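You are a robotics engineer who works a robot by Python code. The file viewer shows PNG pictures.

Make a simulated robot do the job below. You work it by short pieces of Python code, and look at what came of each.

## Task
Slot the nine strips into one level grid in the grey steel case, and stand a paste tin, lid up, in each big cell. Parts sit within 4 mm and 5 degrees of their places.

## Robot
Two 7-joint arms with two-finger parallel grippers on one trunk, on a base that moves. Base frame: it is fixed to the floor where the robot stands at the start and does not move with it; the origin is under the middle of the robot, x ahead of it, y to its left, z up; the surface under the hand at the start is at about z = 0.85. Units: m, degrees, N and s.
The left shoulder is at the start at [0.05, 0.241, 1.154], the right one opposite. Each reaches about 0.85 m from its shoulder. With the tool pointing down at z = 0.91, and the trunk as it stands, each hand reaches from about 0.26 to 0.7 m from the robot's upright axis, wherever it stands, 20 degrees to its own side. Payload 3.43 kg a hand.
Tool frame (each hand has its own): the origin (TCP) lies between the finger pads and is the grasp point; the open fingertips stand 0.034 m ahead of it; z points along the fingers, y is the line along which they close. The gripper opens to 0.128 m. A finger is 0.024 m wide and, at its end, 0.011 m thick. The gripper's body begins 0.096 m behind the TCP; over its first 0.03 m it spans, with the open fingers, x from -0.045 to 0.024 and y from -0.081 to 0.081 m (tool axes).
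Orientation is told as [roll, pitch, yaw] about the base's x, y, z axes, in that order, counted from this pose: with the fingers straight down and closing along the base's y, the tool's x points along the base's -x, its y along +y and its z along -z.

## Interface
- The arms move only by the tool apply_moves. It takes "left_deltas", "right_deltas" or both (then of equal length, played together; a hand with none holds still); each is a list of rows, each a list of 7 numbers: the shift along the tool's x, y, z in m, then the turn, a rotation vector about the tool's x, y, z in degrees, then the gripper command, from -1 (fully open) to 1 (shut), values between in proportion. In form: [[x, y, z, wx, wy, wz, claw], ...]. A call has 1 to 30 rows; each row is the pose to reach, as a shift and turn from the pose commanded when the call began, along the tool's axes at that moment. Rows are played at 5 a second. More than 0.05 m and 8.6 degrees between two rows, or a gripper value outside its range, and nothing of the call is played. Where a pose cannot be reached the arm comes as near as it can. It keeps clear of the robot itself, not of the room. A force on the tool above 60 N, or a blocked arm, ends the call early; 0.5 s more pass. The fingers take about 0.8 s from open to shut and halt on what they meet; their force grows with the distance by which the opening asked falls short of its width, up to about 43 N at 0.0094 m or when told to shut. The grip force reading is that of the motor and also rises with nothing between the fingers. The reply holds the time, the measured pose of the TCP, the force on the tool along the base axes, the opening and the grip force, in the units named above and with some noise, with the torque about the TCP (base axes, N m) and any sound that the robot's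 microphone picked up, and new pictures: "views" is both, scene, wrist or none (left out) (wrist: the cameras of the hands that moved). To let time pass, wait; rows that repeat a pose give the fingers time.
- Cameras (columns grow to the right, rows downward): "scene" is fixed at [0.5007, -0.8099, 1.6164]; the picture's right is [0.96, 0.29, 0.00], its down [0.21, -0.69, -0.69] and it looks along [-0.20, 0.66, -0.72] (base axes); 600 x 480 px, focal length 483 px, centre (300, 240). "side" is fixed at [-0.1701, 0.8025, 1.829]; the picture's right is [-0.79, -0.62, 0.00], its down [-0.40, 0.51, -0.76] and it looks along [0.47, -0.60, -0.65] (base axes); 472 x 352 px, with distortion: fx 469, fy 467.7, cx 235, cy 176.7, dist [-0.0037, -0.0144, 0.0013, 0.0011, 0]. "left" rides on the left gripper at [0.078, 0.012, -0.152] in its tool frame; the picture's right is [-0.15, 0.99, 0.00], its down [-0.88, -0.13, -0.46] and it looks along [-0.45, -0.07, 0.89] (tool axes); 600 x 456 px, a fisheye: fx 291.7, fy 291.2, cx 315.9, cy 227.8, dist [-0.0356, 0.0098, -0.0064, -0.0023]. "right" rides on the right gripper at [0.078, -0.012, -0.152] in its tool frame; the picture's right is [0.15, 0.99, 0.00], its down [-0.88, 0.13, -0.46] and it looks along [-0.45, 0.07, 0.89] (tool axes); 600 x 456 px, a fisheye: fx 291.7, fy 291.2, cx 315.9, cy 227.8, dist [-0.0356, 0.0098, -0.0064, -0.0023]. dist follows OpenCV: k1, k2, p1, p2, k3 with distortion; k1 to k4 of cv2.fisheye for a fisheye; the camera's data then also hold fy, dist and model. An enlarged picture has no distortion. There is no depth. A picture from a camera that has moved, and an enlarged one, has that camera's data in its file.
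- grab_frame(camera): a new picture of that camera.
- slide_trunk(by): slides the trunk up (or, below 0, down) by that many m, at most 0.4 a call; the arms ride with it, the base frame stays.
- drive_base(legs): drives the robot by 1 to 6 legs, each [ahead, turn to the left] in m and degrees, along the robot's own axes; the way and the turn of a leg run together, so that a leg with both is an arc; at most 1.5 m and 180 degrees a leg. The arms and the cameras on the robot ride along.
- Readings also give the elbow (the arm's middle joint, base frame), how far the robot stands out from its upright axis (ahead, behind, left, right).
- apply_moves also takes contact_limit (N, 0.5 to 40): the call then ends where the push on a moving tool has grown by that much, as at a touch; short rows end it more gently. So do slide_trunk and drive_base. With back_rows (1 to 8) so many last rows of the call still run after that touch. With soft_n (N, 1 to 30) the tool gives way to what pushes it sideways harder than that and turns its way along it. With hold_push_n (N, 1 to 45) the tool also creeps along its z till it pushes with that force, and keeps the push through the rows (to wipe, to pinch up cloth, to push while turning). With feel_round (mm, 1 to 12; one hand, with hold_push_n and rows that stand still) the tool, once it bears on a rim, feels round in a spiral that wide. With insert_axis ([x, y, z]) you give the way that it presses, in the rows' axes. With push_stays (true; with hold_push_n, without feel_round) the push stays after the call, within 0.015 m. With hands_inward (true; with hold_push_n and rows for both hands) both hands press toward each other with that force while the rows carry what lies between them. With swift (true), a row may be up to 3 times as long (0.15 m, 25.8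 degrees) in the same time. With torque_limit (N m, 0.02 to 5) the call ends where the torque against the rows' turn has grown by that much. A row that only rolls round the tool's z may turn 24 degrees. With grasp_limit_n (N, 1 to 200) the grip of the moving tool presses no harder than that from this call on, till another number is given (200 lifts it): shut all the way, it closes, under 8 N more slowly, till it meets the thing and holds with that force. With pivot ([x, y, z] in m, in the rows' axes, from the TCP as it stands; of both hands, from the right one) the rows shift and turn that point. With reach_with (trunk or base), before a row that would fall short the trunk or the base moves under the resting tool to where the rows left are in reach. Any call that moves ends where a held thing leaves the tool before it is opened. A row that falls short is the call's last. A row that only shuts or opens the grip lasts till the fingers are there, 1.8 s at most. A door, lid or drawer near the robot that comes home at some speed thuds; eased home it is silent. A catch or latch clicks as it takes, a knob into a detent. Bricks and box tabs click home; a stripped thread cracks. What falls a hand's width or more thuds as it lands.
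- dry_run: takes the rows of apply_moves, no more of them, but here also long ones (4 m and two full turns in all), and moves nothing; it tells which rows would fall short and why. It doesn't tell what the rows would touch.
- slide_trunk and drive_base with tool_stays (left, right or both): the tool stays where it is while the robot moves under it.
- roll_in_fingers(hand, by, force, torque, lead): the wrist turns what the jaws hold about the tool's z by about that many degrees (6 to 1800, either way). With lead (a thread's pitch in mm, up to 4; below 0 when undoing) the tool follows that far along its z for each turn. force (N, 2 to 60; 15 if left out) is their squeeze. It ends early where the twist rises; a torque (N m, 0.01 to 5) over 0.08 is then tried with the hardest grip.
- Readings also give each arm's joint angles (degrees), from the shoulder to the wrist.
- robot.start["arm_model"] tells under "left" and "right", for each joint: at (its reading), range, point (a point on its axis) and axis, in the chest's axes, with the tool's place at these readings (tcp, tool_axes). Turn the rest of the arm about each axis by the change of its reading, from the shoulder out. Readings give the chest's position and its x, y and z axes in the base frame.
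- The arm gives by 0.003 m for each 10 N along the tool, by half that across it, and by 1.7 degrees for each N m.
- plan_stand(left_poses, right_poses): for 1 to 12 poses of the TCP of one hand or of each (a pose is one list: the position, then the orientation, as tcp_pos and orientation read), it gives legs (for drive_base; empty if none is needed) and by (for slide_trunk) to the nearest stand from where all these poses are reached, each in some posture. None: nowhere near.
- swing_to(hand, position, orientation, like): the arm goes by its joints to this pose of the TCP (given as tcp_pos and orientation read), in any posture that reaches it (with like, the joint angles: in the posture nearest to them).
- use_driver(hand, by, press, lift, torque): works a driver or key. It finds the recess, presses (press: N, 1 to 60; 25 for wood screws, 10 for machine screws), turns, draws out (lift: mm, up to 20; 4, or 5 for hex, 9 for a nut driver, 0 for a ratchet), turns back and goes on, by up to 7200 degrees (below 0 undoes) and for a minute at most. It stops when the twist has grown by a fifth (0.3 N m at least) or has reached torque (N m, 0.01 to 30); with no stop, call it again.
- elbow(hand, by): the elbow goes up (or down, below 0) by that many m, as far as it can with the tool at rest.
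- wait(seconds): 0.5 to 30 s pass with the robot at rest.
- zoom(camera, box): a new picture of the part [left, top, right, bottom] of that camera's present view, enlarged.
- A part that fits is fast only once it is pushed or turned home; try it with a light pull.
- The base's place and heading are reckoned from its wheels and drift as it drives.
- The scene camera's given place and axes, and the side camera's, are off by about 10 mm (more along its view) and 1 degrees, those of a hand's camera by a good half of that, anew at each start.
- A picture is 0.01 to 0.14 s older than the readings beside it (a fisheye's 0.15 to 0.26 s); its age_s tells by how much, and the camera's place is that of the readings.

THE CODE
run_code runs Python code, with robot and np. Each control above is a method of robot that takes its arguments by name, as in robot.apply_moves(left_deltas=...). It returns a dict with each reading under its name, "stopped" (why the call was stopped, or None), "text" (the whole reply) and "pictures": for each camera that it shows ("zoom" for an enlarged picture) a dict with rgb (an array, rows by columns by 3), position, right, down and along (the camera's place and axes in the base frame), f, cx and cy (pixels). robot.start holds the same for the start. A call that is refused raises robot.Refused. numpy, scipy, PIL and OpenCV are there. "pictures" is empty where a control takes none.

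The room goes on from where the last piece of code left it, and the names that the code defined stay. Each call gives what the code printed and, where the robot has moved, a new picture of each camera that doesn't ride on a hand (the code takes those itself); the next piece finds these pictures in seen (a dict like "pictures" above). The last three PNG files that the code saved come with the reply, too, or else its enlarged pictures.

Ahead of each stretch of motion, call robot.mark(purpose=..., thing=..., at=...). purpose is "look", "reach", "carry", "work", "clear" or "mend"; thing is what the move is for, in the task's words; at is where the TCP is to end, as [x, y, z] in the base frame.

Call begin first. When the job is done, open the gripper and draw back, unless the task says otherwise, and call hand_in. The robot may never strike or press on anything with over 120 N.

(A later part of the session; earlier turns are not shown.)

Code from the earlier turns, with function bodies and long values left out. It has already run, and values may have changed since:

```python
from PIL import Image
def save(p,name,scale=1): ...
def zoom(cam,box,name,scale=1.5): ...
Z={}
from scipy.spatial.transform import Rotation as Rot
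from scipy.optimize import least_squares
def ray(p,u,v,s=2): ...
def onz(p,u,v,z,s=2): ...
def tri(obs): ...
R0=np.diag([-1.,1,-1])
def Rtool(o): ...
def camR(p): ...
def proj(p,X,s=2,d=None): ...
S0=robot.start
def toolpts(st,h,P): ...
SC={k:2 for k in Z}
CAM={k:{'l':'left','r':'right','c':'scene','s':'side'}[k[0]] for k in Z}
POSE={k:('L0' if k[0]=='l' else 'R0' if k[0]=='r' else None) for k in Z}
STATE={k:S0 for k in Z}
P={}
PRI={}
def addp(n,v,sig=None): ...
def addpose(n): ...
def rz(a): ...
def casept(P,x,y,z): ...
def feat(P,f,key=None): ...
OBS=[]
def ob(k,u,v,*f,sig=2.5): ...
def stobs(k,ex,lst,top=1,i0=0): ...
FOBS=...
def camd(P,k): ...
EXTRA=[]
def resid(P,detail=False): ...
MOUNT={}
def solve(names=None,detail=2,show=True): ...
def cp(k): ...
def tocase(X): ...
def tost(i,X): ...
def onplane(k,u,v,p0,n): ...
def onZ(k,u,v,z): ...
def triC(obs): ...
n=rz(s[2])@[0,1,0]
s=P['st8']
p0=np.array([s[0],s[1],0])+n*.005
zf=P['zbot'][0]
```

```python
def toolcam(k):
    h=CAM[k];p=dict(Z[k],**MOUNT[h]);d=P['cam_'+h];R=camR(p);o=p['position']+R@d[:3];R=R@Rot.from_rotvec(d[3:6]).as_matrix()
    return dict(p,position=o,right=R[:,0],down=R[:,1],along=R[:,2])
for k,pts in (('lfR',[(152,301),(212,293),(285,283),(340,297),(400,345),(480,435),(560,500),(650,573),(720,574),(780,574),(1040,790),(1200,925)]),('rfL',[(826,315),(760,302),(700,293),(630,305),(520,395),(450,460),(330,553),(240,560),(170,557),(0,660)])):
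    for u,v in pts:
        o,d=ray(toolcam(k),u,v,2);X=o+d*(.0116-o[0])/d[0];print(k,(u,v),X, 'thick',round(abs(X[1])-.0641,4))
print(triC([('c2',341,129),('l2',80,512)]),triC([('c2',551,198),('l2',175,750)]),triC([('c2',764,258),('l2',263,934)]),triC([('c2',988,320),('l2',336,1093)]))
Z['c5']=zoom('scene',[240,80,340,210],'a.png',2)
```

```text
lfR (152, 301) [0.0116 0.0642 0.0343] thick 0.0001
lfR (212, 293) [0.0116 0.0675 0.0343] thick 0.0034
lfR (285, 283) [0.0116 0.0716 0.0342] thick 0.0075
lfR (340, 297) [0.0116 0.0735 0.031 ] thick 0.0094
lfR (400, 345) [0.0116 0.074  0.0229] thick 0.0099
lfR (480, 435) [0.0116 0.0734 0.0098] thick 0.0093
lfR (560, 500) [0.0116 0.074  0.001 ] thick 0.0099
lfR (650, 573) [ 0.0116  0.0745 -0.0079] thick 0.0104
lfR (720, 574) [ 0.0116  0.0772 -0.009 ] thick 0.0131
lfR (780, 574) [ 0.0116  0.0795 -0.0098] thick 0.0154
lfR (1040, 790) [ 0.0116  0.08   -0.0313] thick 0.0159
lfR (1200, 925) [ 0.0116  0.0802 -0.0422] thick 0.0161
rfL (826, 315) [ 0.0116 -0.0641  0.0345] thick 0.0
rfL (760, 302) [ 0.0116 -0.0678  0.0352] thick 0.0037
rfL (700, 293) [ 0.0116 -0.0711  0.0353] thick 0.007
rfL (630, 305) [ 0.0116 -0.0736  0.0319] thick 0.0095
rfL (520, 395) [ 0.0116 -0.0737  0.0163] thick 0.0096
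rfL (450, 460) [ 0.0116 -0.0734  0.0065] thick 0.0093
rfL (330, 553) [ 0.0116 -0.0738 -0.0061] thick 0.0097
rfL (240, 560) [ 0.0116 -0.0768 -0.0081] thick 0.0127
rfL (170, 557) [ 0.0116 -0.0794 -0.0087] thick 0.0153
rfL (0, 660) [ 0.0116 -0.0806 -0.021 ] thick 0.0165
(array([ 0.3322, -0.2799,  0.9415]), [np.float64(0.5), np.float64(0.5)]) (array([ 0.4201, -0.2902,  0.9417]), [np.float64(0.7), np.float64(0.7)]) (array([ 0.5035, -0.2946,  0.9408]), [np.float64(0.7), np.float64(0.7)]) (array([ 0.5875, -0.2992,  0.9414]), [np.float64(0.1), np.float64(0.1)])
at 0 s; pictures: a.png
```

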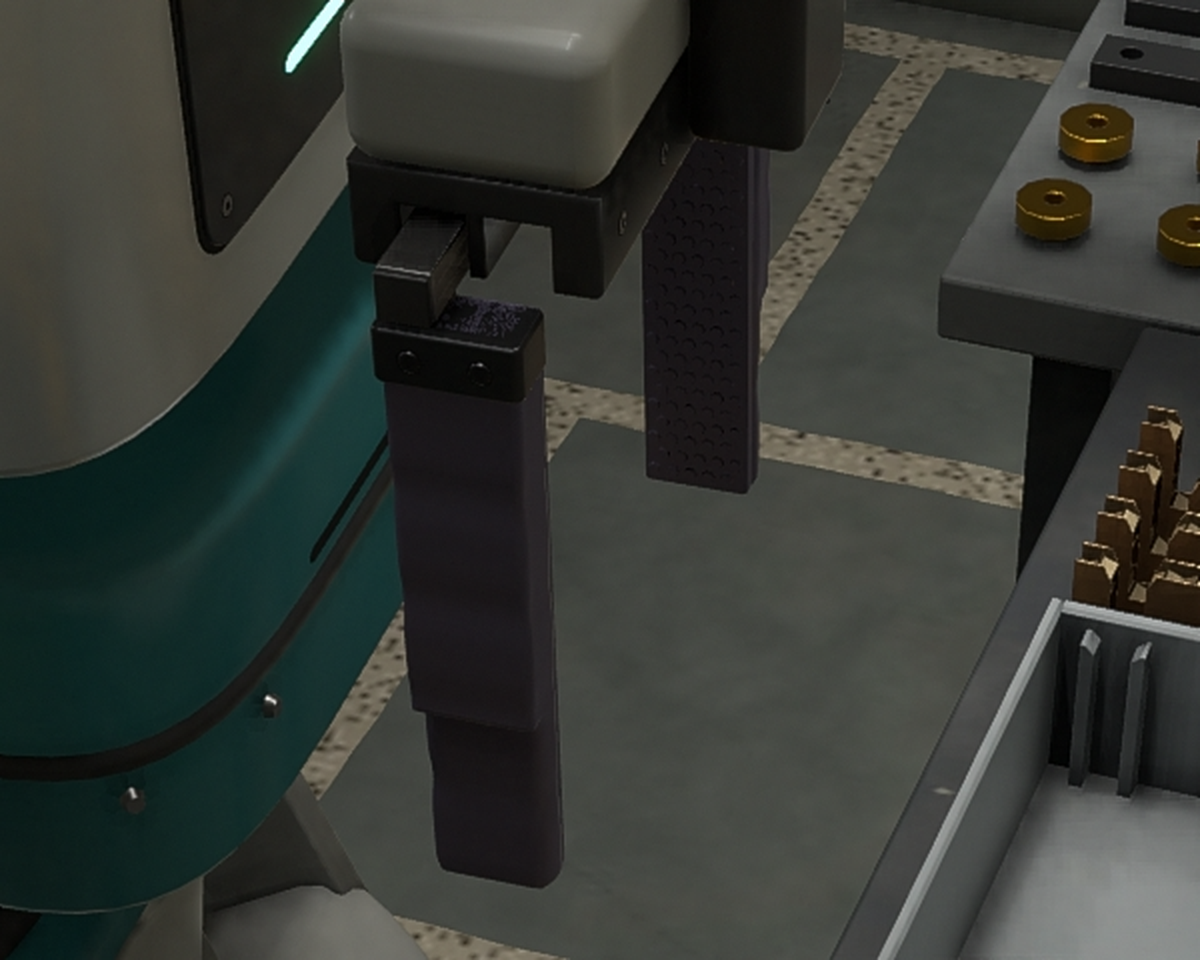

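```python
from scipy.spatial.transform import Slerp
ST=dict(S0)
def upd(r):
    ST.update({k:v for k,v in r.items() if k not in('pictures',)}); return r
def pose(h): return np.array(ST[h+'_tcp_pos'],float),Rtool(ST[h+'_orientation'])
def claw(w): return float(np.clip(1-2*w/.128,-1,1))
CL={'left':-1.,'right':-1.}
def Ry(yaw,roll=0,pitch=0): return Rtool([roll,pitch,yaw])
def torows(h,poses):
    p0,Rc=pose(h)
    return [list(map(float,np.r_[Rc.T@(p-p0),Rot.from_matrix(Rc.T@R).as_rotvec(degrees=True),c])) for p,R,c in poses]
def path(h,wps,step=.04,astep=7.5,rnd=.03,n=None,ease=2.):
    """wps: (pos,R or None,claw or None); corners rounded; eased at both ends"""
    p,R=pose(h);c=CL[h];W=[(p,R,c)]
    for a,b,d in wps: W.append((np.array(a,float),W[-1][1] if b is None else b,W[-1][2] if d is None else d))
    seg=[max(np.linalg.norm(W[i+1][0]-W[i][0])/step,Rot.from_matrix(W[i][1].T@W[i+1][1]).magnitude()*180/np.pi/astep,1e-3) for i in range(len(W)-1)]
    T=np.r_[0,np.cumsum(seg)];sl=Slerp(T,Rot.from_matrix([w[1] for w in W]));Pp=np.array([w[0] for w in W]);Cc=[w[2] for w in W]
    def lin(t): return np.array([np.interp(t,T,Pp[:,j]) for j in range(3)])
    def at(t):
        for i in range(1,len(W)-1):
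            w=min(rnd/step,seg[i-1]/2,seg[i]/2)
            if w>1e-6 and abs(t-T[i])<w:
                u=(t-T[i]+w)/(2*w);return (1-u)**2*lin(T[i]-w)+2*u*(1-u)*Pp[i]+u*u*lin(T[i]+w)
        return lin(t)
    N=n or max(2,int(np.ceil(T[-1]+ease)))
    tt=np.linspace(0,N,401);v=np.minimum(1,np.minimum(tt,N-tt)/min(ease,N/2)+1e-6);s=np.r_[0,np.cumsum((v[1:]+v[:-1])/2)];s=s/s[-1]*T[-1]
    ts=np.clip(np.interp(np.arange(1,N+1),tt,s),0,T[-1])
    return [(at(t),sl(t).as_matrix(),float(np.interp(t,T,Cc))) for t in ts]
def brief(r,hs=('left',)):
    for h in hs: print(h,'t',r['time'],r[h+'_tcp_pos'],r[h+'_orientation'],'F',r[h+'_force'],'M',r[h+'_wrist_torque'],'w',r[h+'_gripper_width'],'g',r[h+'_grip_force'],'J',r[h+'_joint angles'])
    if r.get('stopped'): print('STOPPED',r['stopped'])
    known=('time','left_','right_','trunk travel','robot x','stands out','chest')
    for l in r['text'].splitlines():
        if l.strip() and not l.startswith(known): print('  >',l)
def play(h,poses,**kw):
    r=robot.apply_moves(**{h+'_deltas':torows(h,poses)},views=kw.pop('views','none'),**kw);upd(r);CL[h]=poses[-1][2];brief(r,(h,));return r
PITCH=.0677
cyaw=np.degrees(P['case'][2])
def dry(h,poses): print(robot.dry_run(**{h+'_deltas':torows(h,poses)})['text'])
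zg=.92
s=P['st0']
for j in (1.5,-1.5):
    dry('left',[(np.array([s[0],s[1],.965]),Ry(cyaw),.75),(np.array([s[0],s[1],zg]),Ry(cyaw),.75),(np.array([s[0],s[1],zg+.085]),Ry(cyaw),.75),(casept(P,j*PITCH,0,zg+.085),Ry(cyaw-90),.75),(casept(P,j*PITCH,0,zg),Ry(cyaw-90),.75)])
s=P['st8']
dry('left',[(np.array([s[0],s[1],.965]),Ry(cyaw),.75),(np.array([s[0],s[1],zg]),Ry(cyaw),.75),(np.array([s[0],s[1],zg+.085]),Ry(cyaw),.75),(casept(P,0,-2*PITCH,zg+.085),Ry(cyaw),.75),(casept(P,0,-2*PITCH,zg),Ry(cyaw),.75)])
```

```text
left hand would fall short: row 4, 5 (row 4: the arm would meet the robot's body; short by 0.006 m and 3.0 degrees; another posture of the arm reaches the last pose; with reach_with the robot looks for a place from which the rows are in reach)
every row is in reach
left hand would fall short: row 4, 5 (row 4: the arm would meet the robot's body; short by 0.073 m and 0.0 degrees; no clear posture reaches the last pose from here; it does with the tool turned by [-30.0, 2.0, 0.0] degrees about the base axes; with reach_with the robot looks for a place from which the rows are in reach)
at 0 s; pictures: scene, side
```

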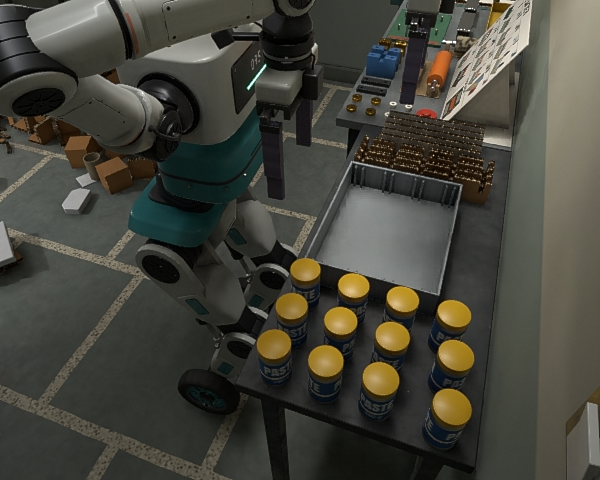

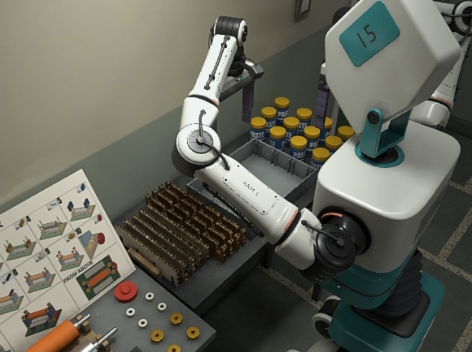

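```python
def pl(X,yaw): return [float(v) for v in X]+[0.,0.,float(yaw)]
s=P['st0']
for j in (1.5,.5,-.5):
  for t in (-90,90):
    print(j,t,end=' ')
    dry('left',[(np.array([s[0],s[1],.965]),Ry(cyaw),.75),(np.array([s[0],s[1],zg]),Ry(cyaw),.75),(np.array([s[0],s[1],zg+.085]),Ry(cyaw),.75),(casept(P,j*PITCH,0,zg+.085),Ry(cyaw+t),.75),(casept(P,j*PITCH,0,zg),Ry(cyaw+t),.75)])
s=P['st8']
for j in (0,-1):
    print('short',j,end=' ')
    dry('left',[(np.array([s[0],s[1],.965]),Ry(cyaw),.75),(np.array([s[0],s[1],zg]),Ry(cyaw),.75),(np.array([s[0],s[1],zg+.085]),Ry(cyaw),.75),(casept(P,0,j*PITCH,zg+.085),Ry(cyaw),.75),(casept(P,0,j*PITCH,zg),Ry(cyaw),.75)])
LP=[pl([s[0],s[1],zg],cyaw),pl([s[0],s[1],zg+.085],cyaw),pl(casept(P,0,-2*PITCH,zg),cyaw),pl(casept(P,0,-2*PITCH,zg+.085),cyaw),pl(casept(P,1.5*PITCH,0,zg),cyaw-90),pl(casept(P,1.5*PITCH,0,zg+.085),cyaw-90),pl(casept(P,-1.5*PITCH,0,zg),cyaw-90),pl(casept(P,-1.5*PITCH,0,zg+.085),cyaw-90)]
print(robot.plan_stand(left_poses=LP))
```

```text
1.5 -90 left hand would fall short: row 4, 5 (row 4: the arm would meet the robot's body; short by 0.006 m and 3.0 degrees; another posture of the arm reaches the last pose; with reach_with the robot looks for a place from which the rows are in reach)
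1.5 90 left hand would fall short: row 4, 5 (row 4: the arm would meet the robot's body; short by 0.006 m and 3.0 degrees; another posture of the arm reaches the last pose; with reach_with the robot looks for a place from which the rows are in reach)
0.5 -90 every row is in reach
0.5 90 every row is in reach
-0.5 -90 every row is in reach
-0.5 90 every row is in reach
short 0 every row is in reach
short -1 every row is in reach
{'stopped': None, 'text': 'legs: [[0.0, -63.4], [0.1677, 0.0], [0.0, 63.4]]\nby: 0.0', 'legs': [[0.0, -63.4], [0.1677, 0.0], [0.0, 63.4]], 'by': 0.0, 'pictures': {}}
at 0 s; pictures: scene, side
```

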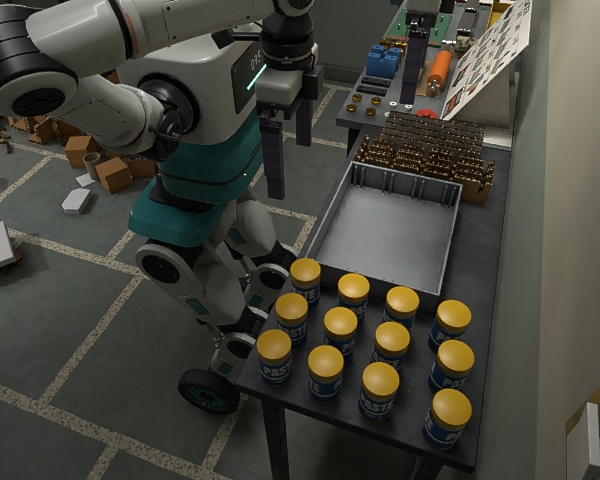

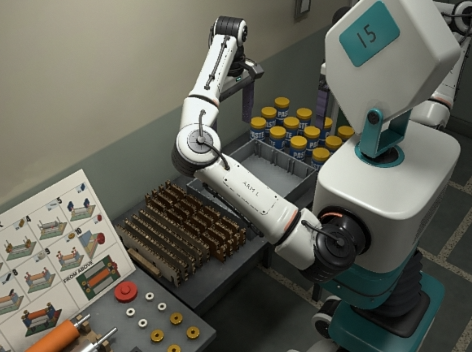

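```python
def hyp(X,yaw,th,d):
    t=np.radians(th);b=np.array([d*np.cos(t/2),d*np.sin(t/2),0])
    return rz(-t)@(np.array(X)-b),Ry(yaw-th),.75
def test(h,seq,th,d):
    return robot.dry_run(**{h+'_deltas':torows(h,[hyp(X,y,th,d) for X,y in seq])})['text'][:150]
s0=P['st0'];s8=P['st8']
def hi(X,dz=.085): return np.array(X)+[0,0,dz]
a=[s0[0],s0[1],zg];b=casept(P,1.5*PITCH,0,zg);c=[s8[0],s8[1],zg];e=casept(P,0,-2*PITCH,zg);f=casept(P,-1.5*PITCH,0,zg)
seqL=[(hi(a),cyaw),(a,cyaw),(hi(a),cyaw),(hi(b),cyaw-90),(b,cyaw-90),(hi(b),cyaw-90),(hi(f),cyaw-90),(f,cyaw-90),(hi(f),cyaw-90),(hi(c),cyaw),(c,cyaw),(hi(c),cyaw),(hi(e),cyaw),(e,cyaw)]
tins0=[onZ('c2',u,v,.9414) for u,v in [(341,129),(551,198),(764,258),(988,320),(280,289),(494,353),(720,421),(996,503),(203,455),(429,528),(669,606),(977,728)]]
print(np.array(tins0))
zt=.955
seqR=[]
for X in (tins0[11],casept(P,PITCH,1.5*PITCH,0),tins0[8],casept(P,-PITCH,1.5*PITCH,0),tins0[3]):
    seqR+=[([X[0],X[1],zt+.105],0),([X[0],X[1],zt],0),([X[0],X[1],zt+.105],0)]
for th,d in [(0,0),(0,.06),(-8,.06),(-12,0),(-12,.06),(-15,.04),(-15,.08),(-20,0),(-20,.06),(-25,0)]:
    print(th,d,'\n  L',test('left',seqL,th,d),'\n  R',test('right',seqR,th,d))
```

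```text
[[ 0.3326 -0.2798  0.9414]
 [ 0.4208 -0.2899  0.9414]
 [ 0.5042 -0.2948  0.9414]
 [ 0.5874 -0.2993  0.9414]
 [ 0.3334 -0.3615  0.9414]
 [ 0.4169 -0.3661  0.9414]
 [ 0.5005 -0.3709  0.9414]
 [ 0.5966 -0.3759  0.9414]
 [ 0.3294 -0.4372  0.9414]
 [ 0.4128 -0.4418  0.9414]
 [ 0.4964 -0.4466  0.9414]
 [ 0.5975 -0.4597  0.9414]]
0 0 
  L left hand would fall short: row 4, 5, 6, 13, 14 (row 4: the arm would meet the robot's body; short by 0.006 m and 3.0 degrees; no clear posture reache 
  R right hand would fall short: row 1, 2, 3, 4, 5, 6, 7, 10, 11, 12, 13, 14, 15 (row 1: joint 1, 7 at its end (1 is at the shoulder); short by 0.051 m an
0 0.06 
  L left hand would fall short: row 13, 14 (row 13: the arm would meet the robot's body; short by 0.054 m and 0.0 degrees; no clear posture reaches the la 
  R right hand would fall short: row 1, 3, 4, 5, 6, 7, 9, 10, 11, 12, 13 (row 1: joint 1, 7 at its end (1 is at the shoulder); short by 0.007 m and 0.0 de
-8 0.06 
  L every row is in reach 
  R right hand would fall short: row 1, 2, 3, 4, 5, 6, 7, 10, 11, 12, 13, 14, 15 (row 1: joint 1, 7 at its end (1 is at the shoulder); short by 0.026 m an
-12 0 
  L every row is in reach 
  R right hand would fall short: row 1, 2, 3, 4, 5, 6, 7, 10, 11, 12, 13, 14, 15 (row 1: joint 1, 2 at its end (1 is at the shoulder); short by 0.104 m an
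-12 0.06 
  L every row is in reach 
  R right hand would fall short: row 1, 2, 3, 4, 5, 6, 7, 10, 11, 12, 13, 14, 15 (row 1: joint 1, 2, 7 at its end (1 is at the shoulder); short by 0.035 m
-15 0.04 
  L every row is in reach 
  R right hand would fall short: row 1, 2, 3, 4, 5, 6, 7, 10, 11, 12, 13, 14, 15 (row 1: joint 1, 2 at its end (1 is at the shoulder); short by 0.088 m an
-15 0.08 
  L every row is in reach 
  R right hand would fall short: row 1, 2, 3, 4, 5, 6, 7, 10, 11, 12, 13, 14, 15 (row 1: joint 1, 2, 7 at its end (1 is at the shoulder); short by 0.038 m
-20 0 
  L every row is in reach 
  R right hand would fall short: row 1, 2, 3, 4, 5, 6, 7, 10, 11, 12, 13, 14, 15 (row 1: joint 1, 2 at its end (1 is at the shoulder); short by 0.183 m an
-20 0.06 
  L every row is in reach 
  R right hand would fall short: row 1, 2, 3, 4, 5, 6, 7, 10, 11, 12, 13, 14, 15 (row 1: joint 1, 2 at its end (1 is at the shoulder); short by 0.115 m an
-25 0 
  L every row is in reach 
  R right hand would fall short: row 1, 2, 3, 4, 5, 6, 7, 10, 11, 12, 13, 14, 15 (row 1: joint 1, 2 at its end (1 is at the shoulder); short by 0.23 m and
at 0 s; pictures: scene, side
```

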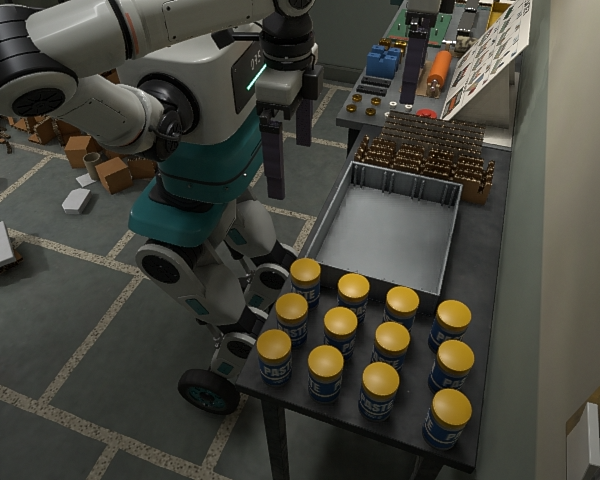

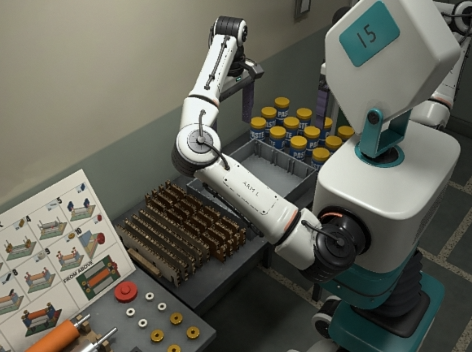

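```python
def hp(X,yaw,th,d):
    p,R,_=hyp(X,yaw,th,d);return pl(p,yaw-th)
for th,d in [(-8,.06),(-9,.07),(-7,.08),(-10,.08)]:
    e2=e+np.array([0,-.025,0])
    print(th,d,test('left',seqL[:-2]+[(hi(e2),cyaw),(e2,cyaw)],th,d))
    RP=[]
    for X in (tins0[11],casept(P,PITCH,1.5*PITCH,0),tins0[0],casept(P,-PITCH,1.5*PITCH,0),tins0[3]):
        RP+=[hp([X[0],X[1],zt+.105],0,th,d),hp([X[0],X[1],zt],0,th,d)]
    print(robot.plan_stand(right_poses=RP)['text'])
Z['c6']=zoom('scene',[110,150,350,430],'a.png',2)
Z['r2']=zoom('right',[280,0,600,160],'b.png',2)
```

```text
-8 0.06 left hand would fall short: row 13, 14 (row 13: the arm would meet the robot's body; short by 0.023 m and 0.0 degrees; no clear posture reaches the la
legs: [[0.0, -90.0], [-0.075, 0.0], [0.0, 120.0]]
by: -0.1
-9 0.07 left hand would fall short: row 13, 14 (row 13: the arm would meet the robot's body; short by 0.015 m and 0.0 degrees; no clear posture reaches the la
legs: [[0.0, -90.0], [-0.075, 0.0], [0.0, 120.0]]
by: -0.1
-7 0.08 left hand would fall short: row 13, 14 (row 13: the arm would meet the robot's body; short by 0.027 m and 0.0 degrees; no clear posture reaches the la
legs: [[0.0, -90.0], [-0.075, 0.0], [0.0, 120.0]]
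by: -0.1
-10 0.08 left hand would fall short: row 13, 14 (row 13: the arm would meet the robot's body; short by 0.006 m and 0.0 degrees; no clear posture reaches the la
legs: [[0.075, 0.0], [0.0, 60.0]]
by: -0.2
at 0 s; pictures: scene, side, a.png, b.png
```

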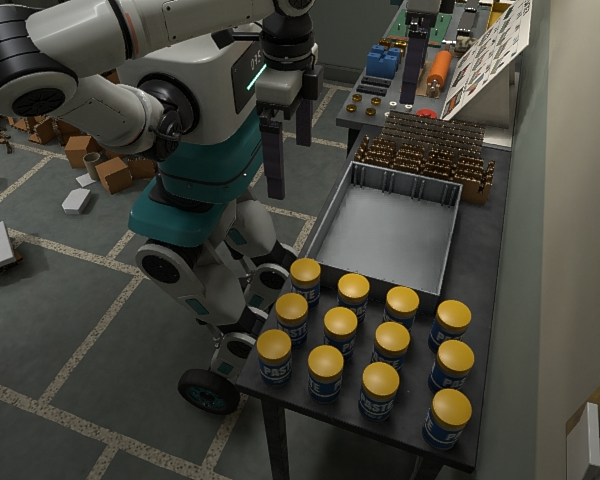

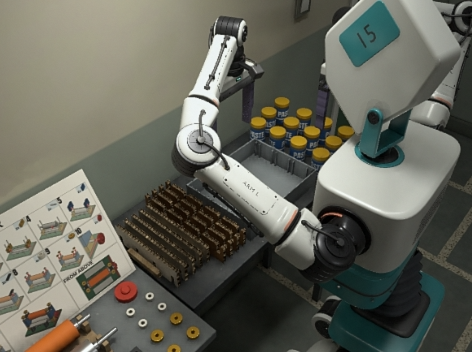

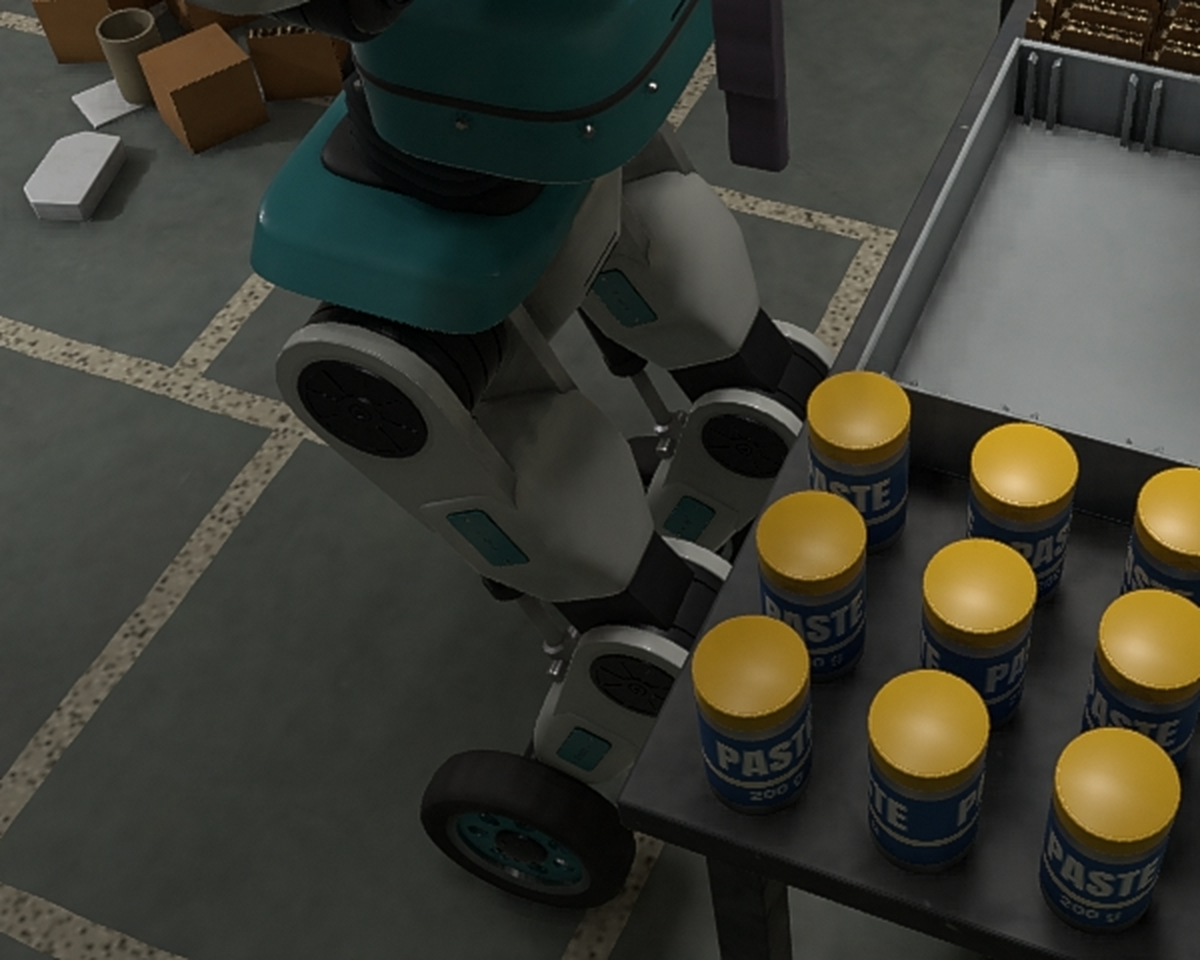

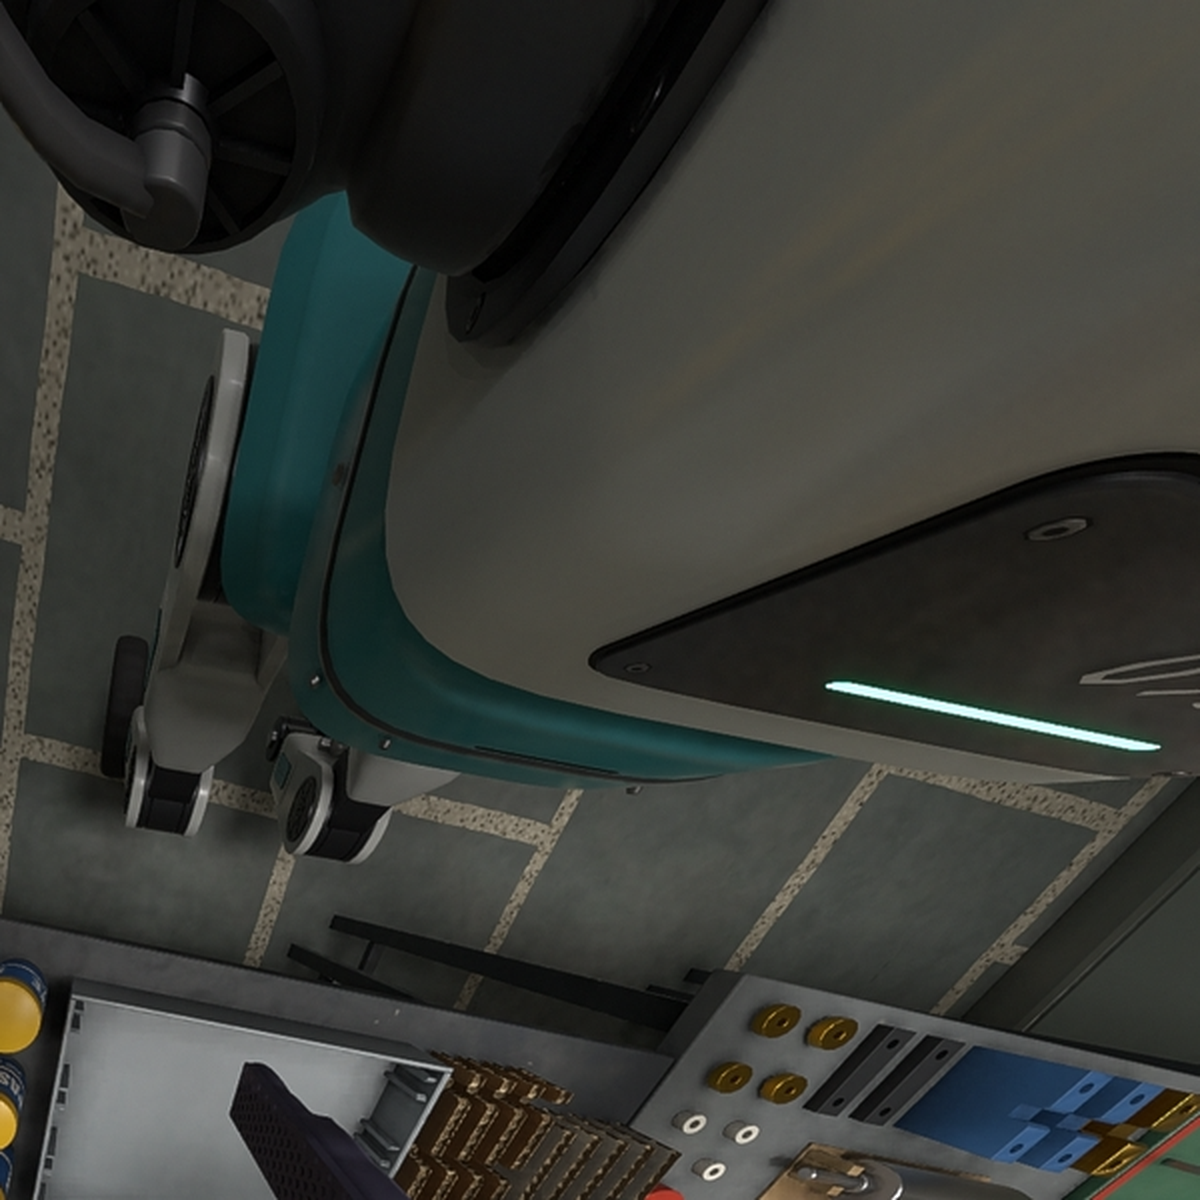

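```python
def mir(X,yaw,th,d):
    p,R,c=hyp(X,yaw,th,d);return p*[1,-1,1],Ry(-(yaw-th)),c
for th,d in [(-10,.06),(-11,.06),(-12,.06),(-11,.08),(-13,.07)]:
    e2=e+np.array([0,-.015,0])
    print(th,d,test('left',seqL[:-2]+[(hi(e2),cyaw),(e2,cyaw)],th,d))
    seq=[]
    for X in (tins0[11],casept(P,PITCH,1.5*PITCH,0),tins0[0],casept(P,-PITCH,1.5*PITCH,0),tins0[3]):
        seq+=[mir([X[0],X[1],zt+.085],0,th,d),mir([X[0],X[1],zt],0,th,d),mir([X[0],X[1],zt+.085],0,th,d)]
    print('   R',robot.dry_run(left_deltas=torows('left',seq))['text'][:200])
```

```text
-10 0.06 every row is in reach
   R every row is in reach
-11 0.06 every row is in reach
   R every row is in reach
-12 0.06 every row is in reach
   R every row is in reach
-11 0.08 every row is in reach
   R every row is in reach
-13 0.07 every row is in reach
   R every row is in reach
at 0 s; pictures: scene, side
```

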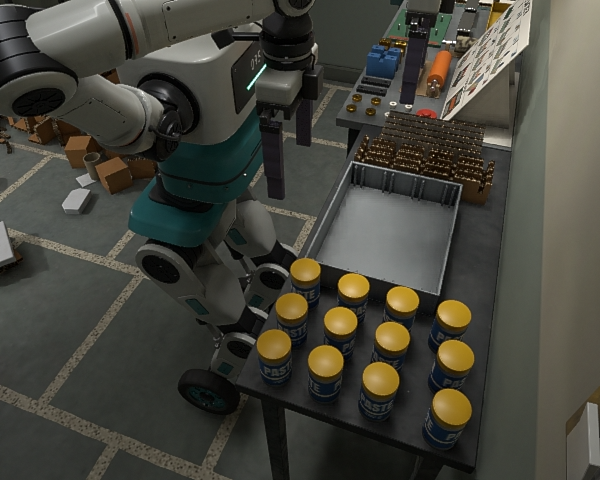

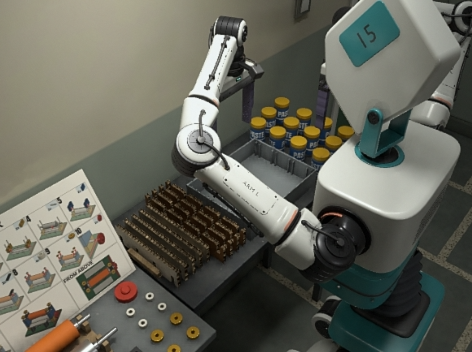

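```python
s=P['st0']
robot.mark(purpose='reach',thing='first long strip',at=[float(s[0]),float(s[1]),zg])
r=upd(robot.drive_base(legs=[[0.06,-12.0]]));print(r['text'])
def shot(k,cam,box,name=None,pose=None,scale=None):
    r=robot.zoom(camera=cam,box=box);Z[k]=r['pictures']['zoom'];SC[k]=scale or (2.5 if cam=='side' else 2);CAM[k]=cam;POSE[k]=pose;STATE[k]=dict(ST)
    if pose and 'pose_'+pose not in P: addpose(pose)
    if name: save(Z[k],name,SC[k])
    return r
g=robot.grab_frame(camera='left');save(g['pictures']['left'],'a.png',1.5);print(g.keys())
g=robot.grab_frame(camera='right');save(g['pictures']['right'],'b.png',1.5)
```

```text
time: 1.5
left_tcp_pos: [0.497, -0.0621, 1.1792]
left_orientation: [0.0, 0.1, -11.9]
left_force: [0.5, 0.4, 0.7]
left_wrist_torque: [0.03, 0.01, 0.03]
left_gripper_width: 0.1282
left_grip_force: 0.0
left_joint angles: [116.7, 12.1, -78.5, 73.9, 112.0, -112.3, 69.0]
left_elbow: [0.4365, 0.206, 1.2931]
right_tcp_pos: [0.2956, -0.2947, 1.1532]
right_orientation: [-0.1, -0.1, -11.9]
right_force: [-0.4, 0.2, -0.6]
right_wrist_torque: [-0.01, 0.0, -0.02]
right_gripper_width: 0.1281
right_grip_force: 0.1
right_joint angles: [-7.7, 133.1, 44.0, 120.6, -38.0, 90.3, -128.8]
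right_elbow: [0.0547, -0.4757, 1.3711]
trunk travel left (down, up): [-0.325, 0.076]
robot x, y, heading: [0.0538, -0.0046, -12.1]
stands out: [0.484, 0.28, 0.353, 0.53]
chest position: [0.0584, -0.0058, 1.1533]
chest axes: [[0.978, -0.2085, -0.0002], [0.2085, 0.978, 0.0003], [0.0001, -0.0004, 1.0]]
dict_keys(['stopped', 'text', 'taken', 'pictures'])
at 1 s; pictures: scene, side, a.png, b.png
```

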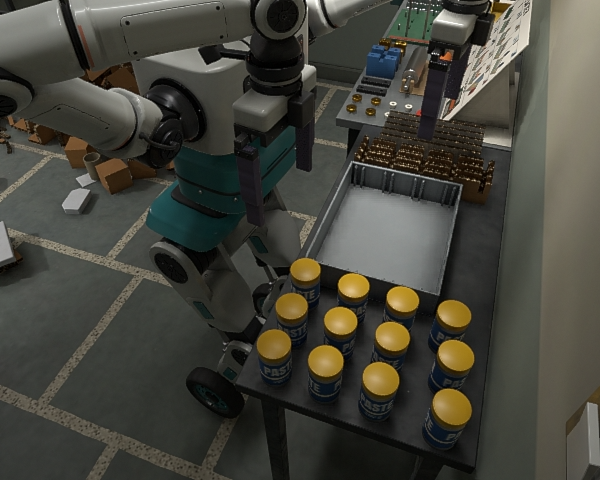

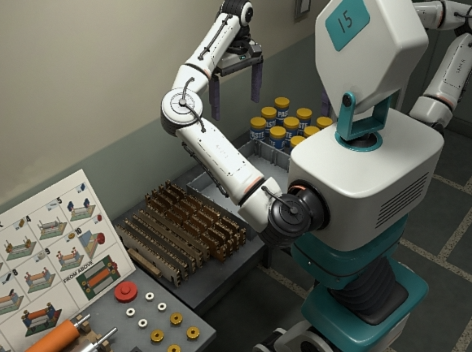

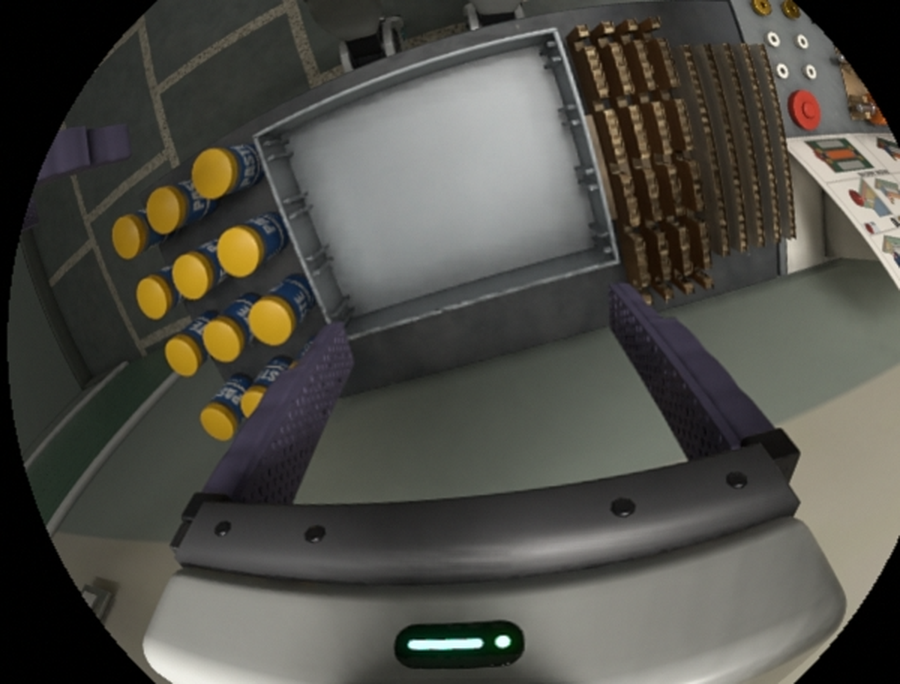

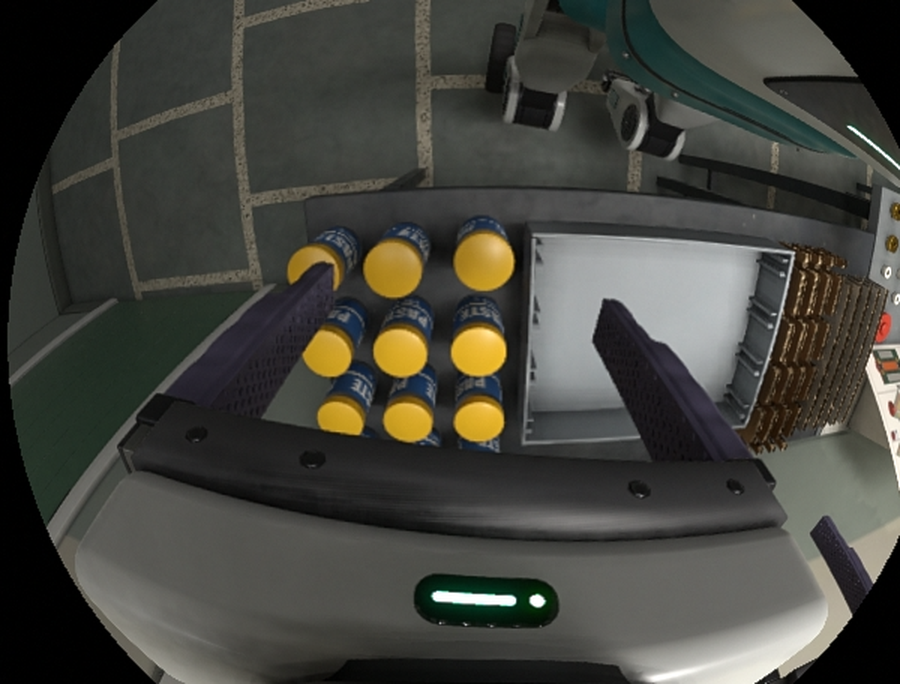

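```python
from PIL import ImageDraw
RAW={}
def rawcam(cam):
    RAW[cam]=robot.grab_frame(camera=cam)['pictures'][cam];return RAW[cam]
def rawpix(cam,X):
    p=RAW[cam];d=P['cam_'+cam];R=camR(p);o=np.array(p['position'])+R@d[:3];R=R@Rot.from_rotvec(d[3:6]).as_matrix();c=(X-o)@R
    if p.get('model')=='fisheye':
        rr=np.hypot(c[0],c[1]);th=np.arctan2(rr,c[2]);k=p['dist'];td=th*(1+k[0]*th**2+k[1]*th**4+k[2]*th**6+k[3]*th**8)
        return np.array([p['cx']+p['f']*td*c[0]/rr,p['cy']+p['fy']*td*c[1]/rr])
    return np.array([p['cx']+p['f']*c[0]/c[2],p['cy']+p.get('fy',p['f'])*c[1]/c[2]])
NK=[0];TILES=[]
def tiles(items,name='a.png',T=400,cols=3,half=30,mag=2,mark=True):
    """items: (cam,pose,feature or point[,extra points]); each tile is centred on the predicted pixel"""
    global TILES;TILES=[];ims=[];seen_=set()
    for it in items:
        cam,ps,f=it[:3];X=feat(P,f) if isinstance(f,tuple) else np.array(f)
        if cam not in seen_: rawcam(cam);seen_.add(cam)
        u,v=rawpix(cam,X);H,W=RAW[cam]['rgb'].shape[:2];hf=half if cam in('left','right') else half*.8
        if not(0<u<W and 0<v<H): print('out of view',it[:3],u,v);TILES.append(None);ims.append(Image.new('RGB',(T,T)));continue
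        u=np.clip(u,hf,W-hf);v=np.clip(v,hf,H-hf)
        NK[0]+=1;k='t%d'%NK[0];shot(k,cam,[int(u-hf),int(v-hf),int(u+hf),int(v+hf)],pose=ps,scale=mag)
        c=proj(Z[k],X,mag,camd(P,k))[0];im=Image.fromarray(Z[k]['rgb']);im=im.resize((int(im.width*mag),int(im.height*mag)),Image.LANCZOS)
        x0,y0=int(round(c[0]-T/2)),int(round(c[1]-T/2));im=im.crop((x0,y0,x0+T,y0+T))
        a=np.asarray(im).astype(float);a=255*np.clip(a/max(np.percentile(a,99.5),60),0,1)**.8;im=Image.fromarray(a.astype(np.uint8));dr=ImageDraw.Draw(im)
        pts=[X]+[feat(P,q) if isinstance(q,tuple) else np.array(q) for q in (it[3] if len(it)>3 else [])]
        if mark:
          for q in pts:
            x,y=proj(Z[k],q,mag,camd(P,k))[0]-[x0,y0]
            for dx,dy in((1,0),(-1,0),(0,1),(0,-1)): dr.line([x+7*dx,y+7*dy,x+16*dx,y+16*dy],fill=(255,0,0))
        dist=np.linalg.norm(X-Z[k]['position']);cz=(X-Z[k]['position'])@Z[k]['along']
        dr.text((4,4),'%d %s %.1f px/mm'%(len(TILES),cam,Z[k]['f']*mag/cz/1000),fill=(0,255,0));dr.rectangle([0,0,T-1,T-1],outline=(0,0,0))
        TILES.append((k,f,x0,y0,T,cols));ims.append(im)
    M=Image.new('RGB',(T*min(cols,len(ims)),T*((len(ims)+cols-1)//cols)))
    for i,im in enumerate(ims): M.paste(im,(T*(i%cols),T*(i//cols)))
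    M.save(name);return list(TILES)
def tpix(TL,i,u,v):
    k,f,x0,y0,T,cols=TL[i];return k,x0+u-T*(i%cols),y0+v-T*(i//cols)
def tob(TL,i,u,v,f=None,sig=3): ob(*tpix(TL,i,u,v),*(f or TL[i][1]),sig=sig)
TA=tiles([('left','L1',('case',-1,1,1)),('left','L1',('case',1,1,1)),('left','L1',('case',-1,-1,1)),('left','L1',('st',0,-1,-1,1)),('left','L1',('st',8,-1,1,1)),('left','L1',('st',8,1,1,1)),
 ('right','R1',('case',-1,1,1)),('right','R1',('case',1,-1,1)),('right','R1',('case',-1,-1,1))])
```

```text
at 1 s; pictures: a.png
```

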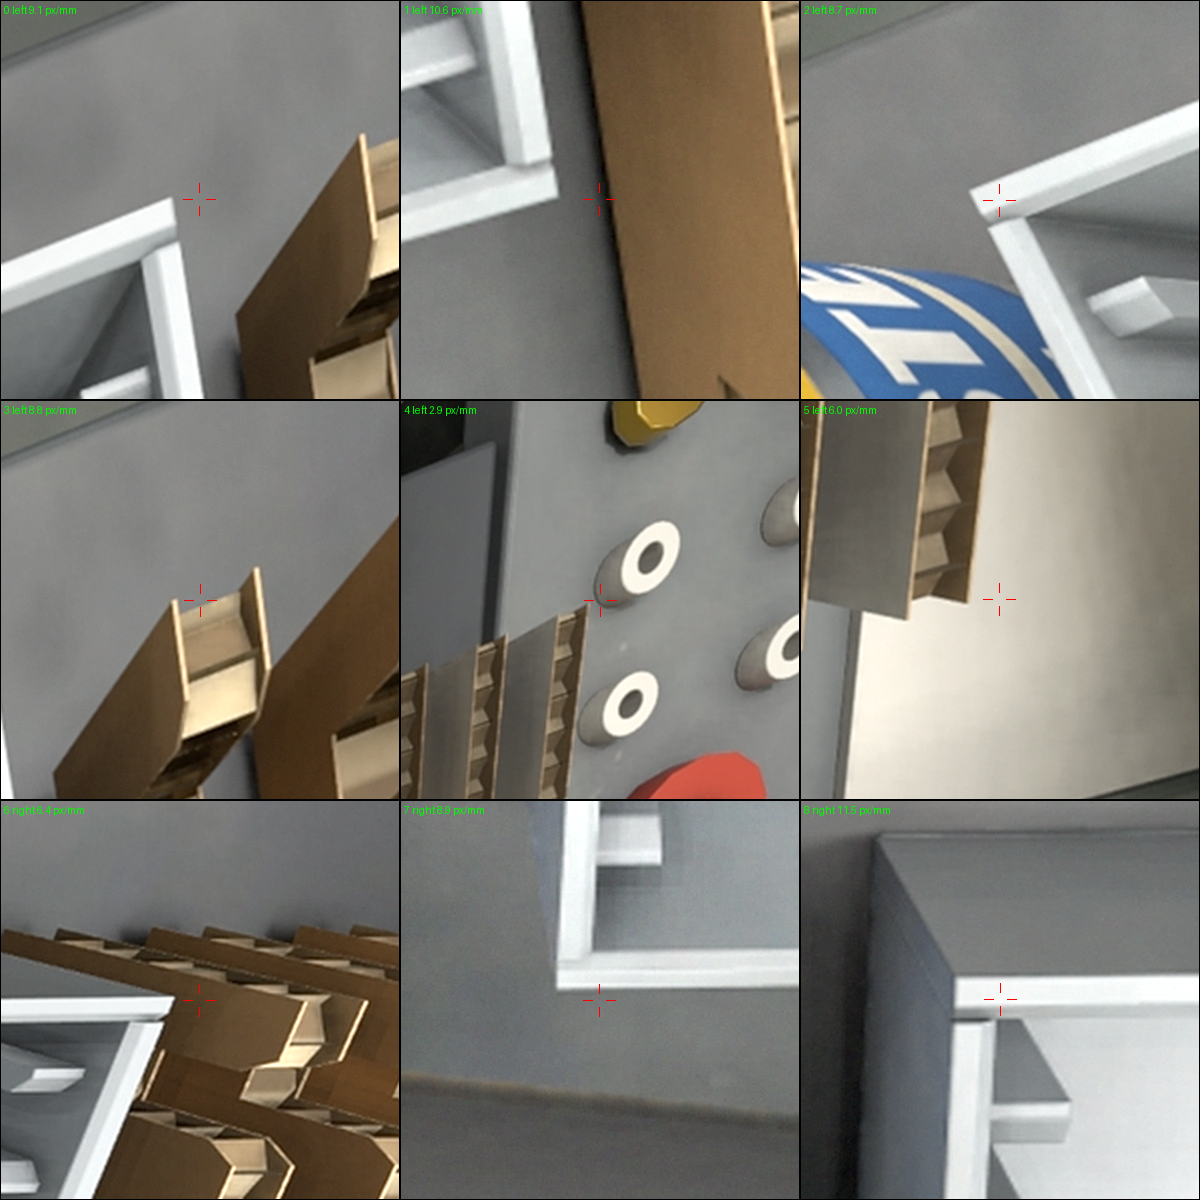

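```python
addp('base0',[0,0,0],[.01,.01,np.radians(1)])
_camd_old=camd
def camd(P,k):
    d=P['cam_'+CAM[k]].copy()
    if POSE[k]:
        d=d+P['pose_'+POSE[k]]
        if POSE[k] in('L0','R0'):
            b=P['base0'];R=camR(Z[k]);o=np.array(Z[k]['position'])
            d[:3]+=R.T@(np.array([b[0],b[1],0])+np.cross([0,0,b[2]],o));d[3:]+=R.T@np.array([0,0,b[2]])
    return d
for i,(u,v) in enumerate([(172,198),(558,197),(969,190),(172,600),(589,602),(967,603),(174,996),(556,988),(955,975)]): tob(TA,i,u,v)
tob(TA,3,259,567,('st',0,-1,1,1));tob(TA,0,364,133,('st',0,-1,-1,1));TA
OBS.pop()
tob(TA,0,360,135,('st',0,-1,-1,1));tob(TA,5,905,619,('st',8,1,-1,1));tob(TA,8,876,838,('case',-1,-1,0),sig=5);tob(TA,3,53,773,('st',0,-1,-1,0),sig=5)
EXTRA.append(lambda P:(P['ztop'][0]-P['zbot'][0]-.06)/.0005)
solve()
cyaw=np.degrees(P['case'][2])
s=P['st0'];ztop=P['ztop'][0]
r=play('left',path('left',[([s[0],s[1],ztop+.034+.06],Ry(np.degrees(s[2])),claw(.0155)),([s[0],s[1],ztop+.034+.015],None,None)]))
```

```text
rms 0.38982758015573743
finger lfR [-0.7  1.1]
finger lfR [1.5 4.7]
finger lfL [-0.4 -2.7]
finger lfL [-0.8 -3.2]
finger rfL [-0.9  1.4]
finger rfL [ 0.7 -3.2]
finger rfR [0.7 1.9]
finger rfR [0. 1.]
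cam_left [-0.0016 -0.0043 -0.0035  0.0095 -0.0019  0.0015] +- [0.0005 0.0006 0.0008 0.0021 0.0021 0.002 ]
cam_right [ 0.0031  0.0043 -0.001   0.0049  0.0026  0.0094] +- [0.0008 0.0008 0.0009 0.003  0.0029 0.0022]
cam_scene [-0.0122  0.0172  0.0253  0.0028 -0.0087  0.0048] +- [0.0023 0.0022 0.0029 0.0015 0.0021 0.0019]
cam_side [-0.0009 -0.0043 -0.0024 -0.0058  0.008  -0.004 ] +- [0.0034 0.0026 0.0045 0.0017 0.0024 0.0019]
case [ 0.4468 -0.0855 -0.0572] +- [0.0008 0.0005 0.0023]
CW [0.25] +- [0.0009]
CL [0.3179] +- [0.0009]
zrim [0.9123] +- [0.0017]
ztab [0.8492] +- [0.0022]
LL [0.3081] +- [0.0011]
LS [0.24] +- [0.0009]
T [0.01] +- [0.0001]
ztop [0.9125] +- [0.0017]
zbot [0.8524] +- [0.0018]
st0 [ 0.4872  0.0976 -0.0572] +- [0.0011 0.0009 0.0026]
st1 [ 0.4887  0.124  -0.057 ] +- [0.0011 0.001  0.0026]
st2 [ 0.4902  0.1506 -0.0565] +- [0.0011 0.0011 0.0027]
st3 [ 0.4917  0.1771 -0.0564] +- [0.0012 0.0011 0.0027]
st4 [ 0.4931  0.2036 -0.0572] +- [0.0012 0.0012 0.0028]
st5 [ 0.4946  0.2301 -0.0567] +- [0.0012 0.0013 0.003 ]
st6 [ 0.4961  0.2566 -0.0567] +- [0.0013 0.0014 0.0031]
st7 [ 0.4977  0.283  -0.0568] +- [0.0013 0.0015 0.0031]
st8 [ 0.4992  0.3094 -0.058 ] +- [0.0014 0.0016 0.0028]
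fw [0.0116] +- [0.0002]
ftip [0.034] +- [0.0005]
base0 [-0.0014 -0.0017 -0.0028] +- [0.0006 0.0009 0.0016]
left t 3.9 [0.4883, 0.0983, 0.9611] [-0.2, -0.3, -3.2] F [-0.5, 0.0, 0.1] M [-0.01, -0.01, -0.02] w 0.0156 g 0.1 J [102.6, 49.0, -96.7, 117.2, 98.4, -88.5, 76.4]
  > left joints allow a turn about the tool's z of: [250.0, -100.0]
at 4 s; pictures: scene, side
```

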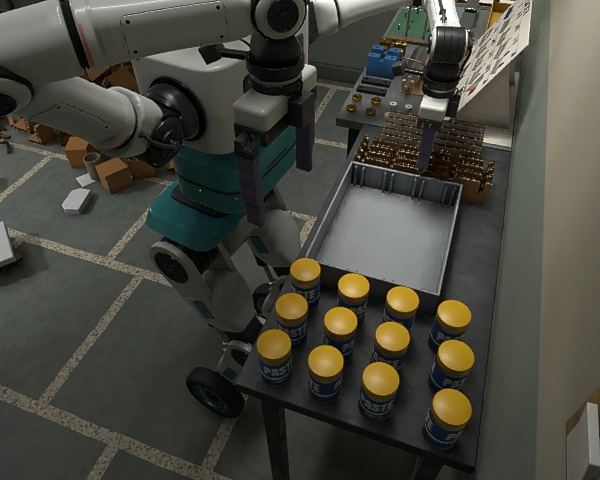

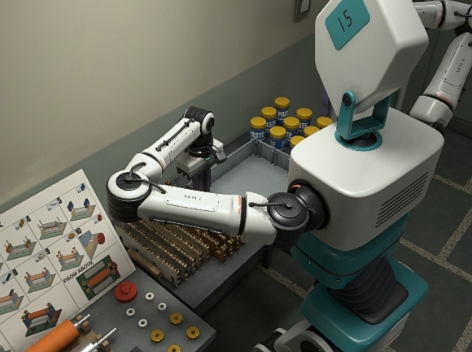

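```python
def tcp_from_cam(h,n=4):
    ps=[];Rs=[]
    for _ in range(n):
        p=robot.grab_frame(camera=h)['pictures'][h];Rt=camR(p)@camR(MOUNT[h]).T;ps.append(p['position']-Rt@MOUNT[h]['position']);Rs.append(Rt)
    return np.array(ps),np.array([Rot.from_matrix(R@R0.T).as_euler('xyz',degrees=True) for R in Rs])
print(tcp_from_cam('left'))
g=rawcam('left');save(g,'b.png',2)
def ftip(h,ex,ey,st=None):
    st=st or ST;return toolpts(st,h,[ex*.0116,ey*st[h+'_gripper_width']/2,.034])[0]
def stp(i,x,y,z): s=P['st%d'%i];return np.array([s[0],s[1],0])+rz(s[2])@np.array([x,y,z])
TB=tiles([('left','L2',('case',-1,1,1)),('left','L2',('case',1,1,1)),('left','L2',('case',1,-1,1)),('left','L2',('st',0,-1,-1,1)),('left','L2',('st',3,-1,1,1)),('left','L2',('st',4,-1,-1,1)),
 ('left','L2',('st',8,-1,1,1)),('left','L2',('st',8,1,1,1)),('scene',None,ftip('left',1,-1)+[0,-.008,0],[ftip('left',-1,-1)+[0,-.008,0]])],half=40)
```

```text
(array([[0.4884, 0.0982, 0.9606],
       [0.4884, 0.0982, 0.9606],
       [0.4884, 0.0982, 0.9606],
       [0.4884, 0.0982, 0.9606]]), array([[-0.3007, -0.1695, -3.1607],
       [-0.3007, -0.1695, -3.1607],
       [-0.3007, -0.1695, -3.1607],
       [-0.3007, -0.1695, -3.1607]]))
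out of view ('left', 'L2', ('st', 3, -1, 1, 1)) 405.31903138400907 -5.99577080834689
at 4 s; pictures: b.png, a.png
```

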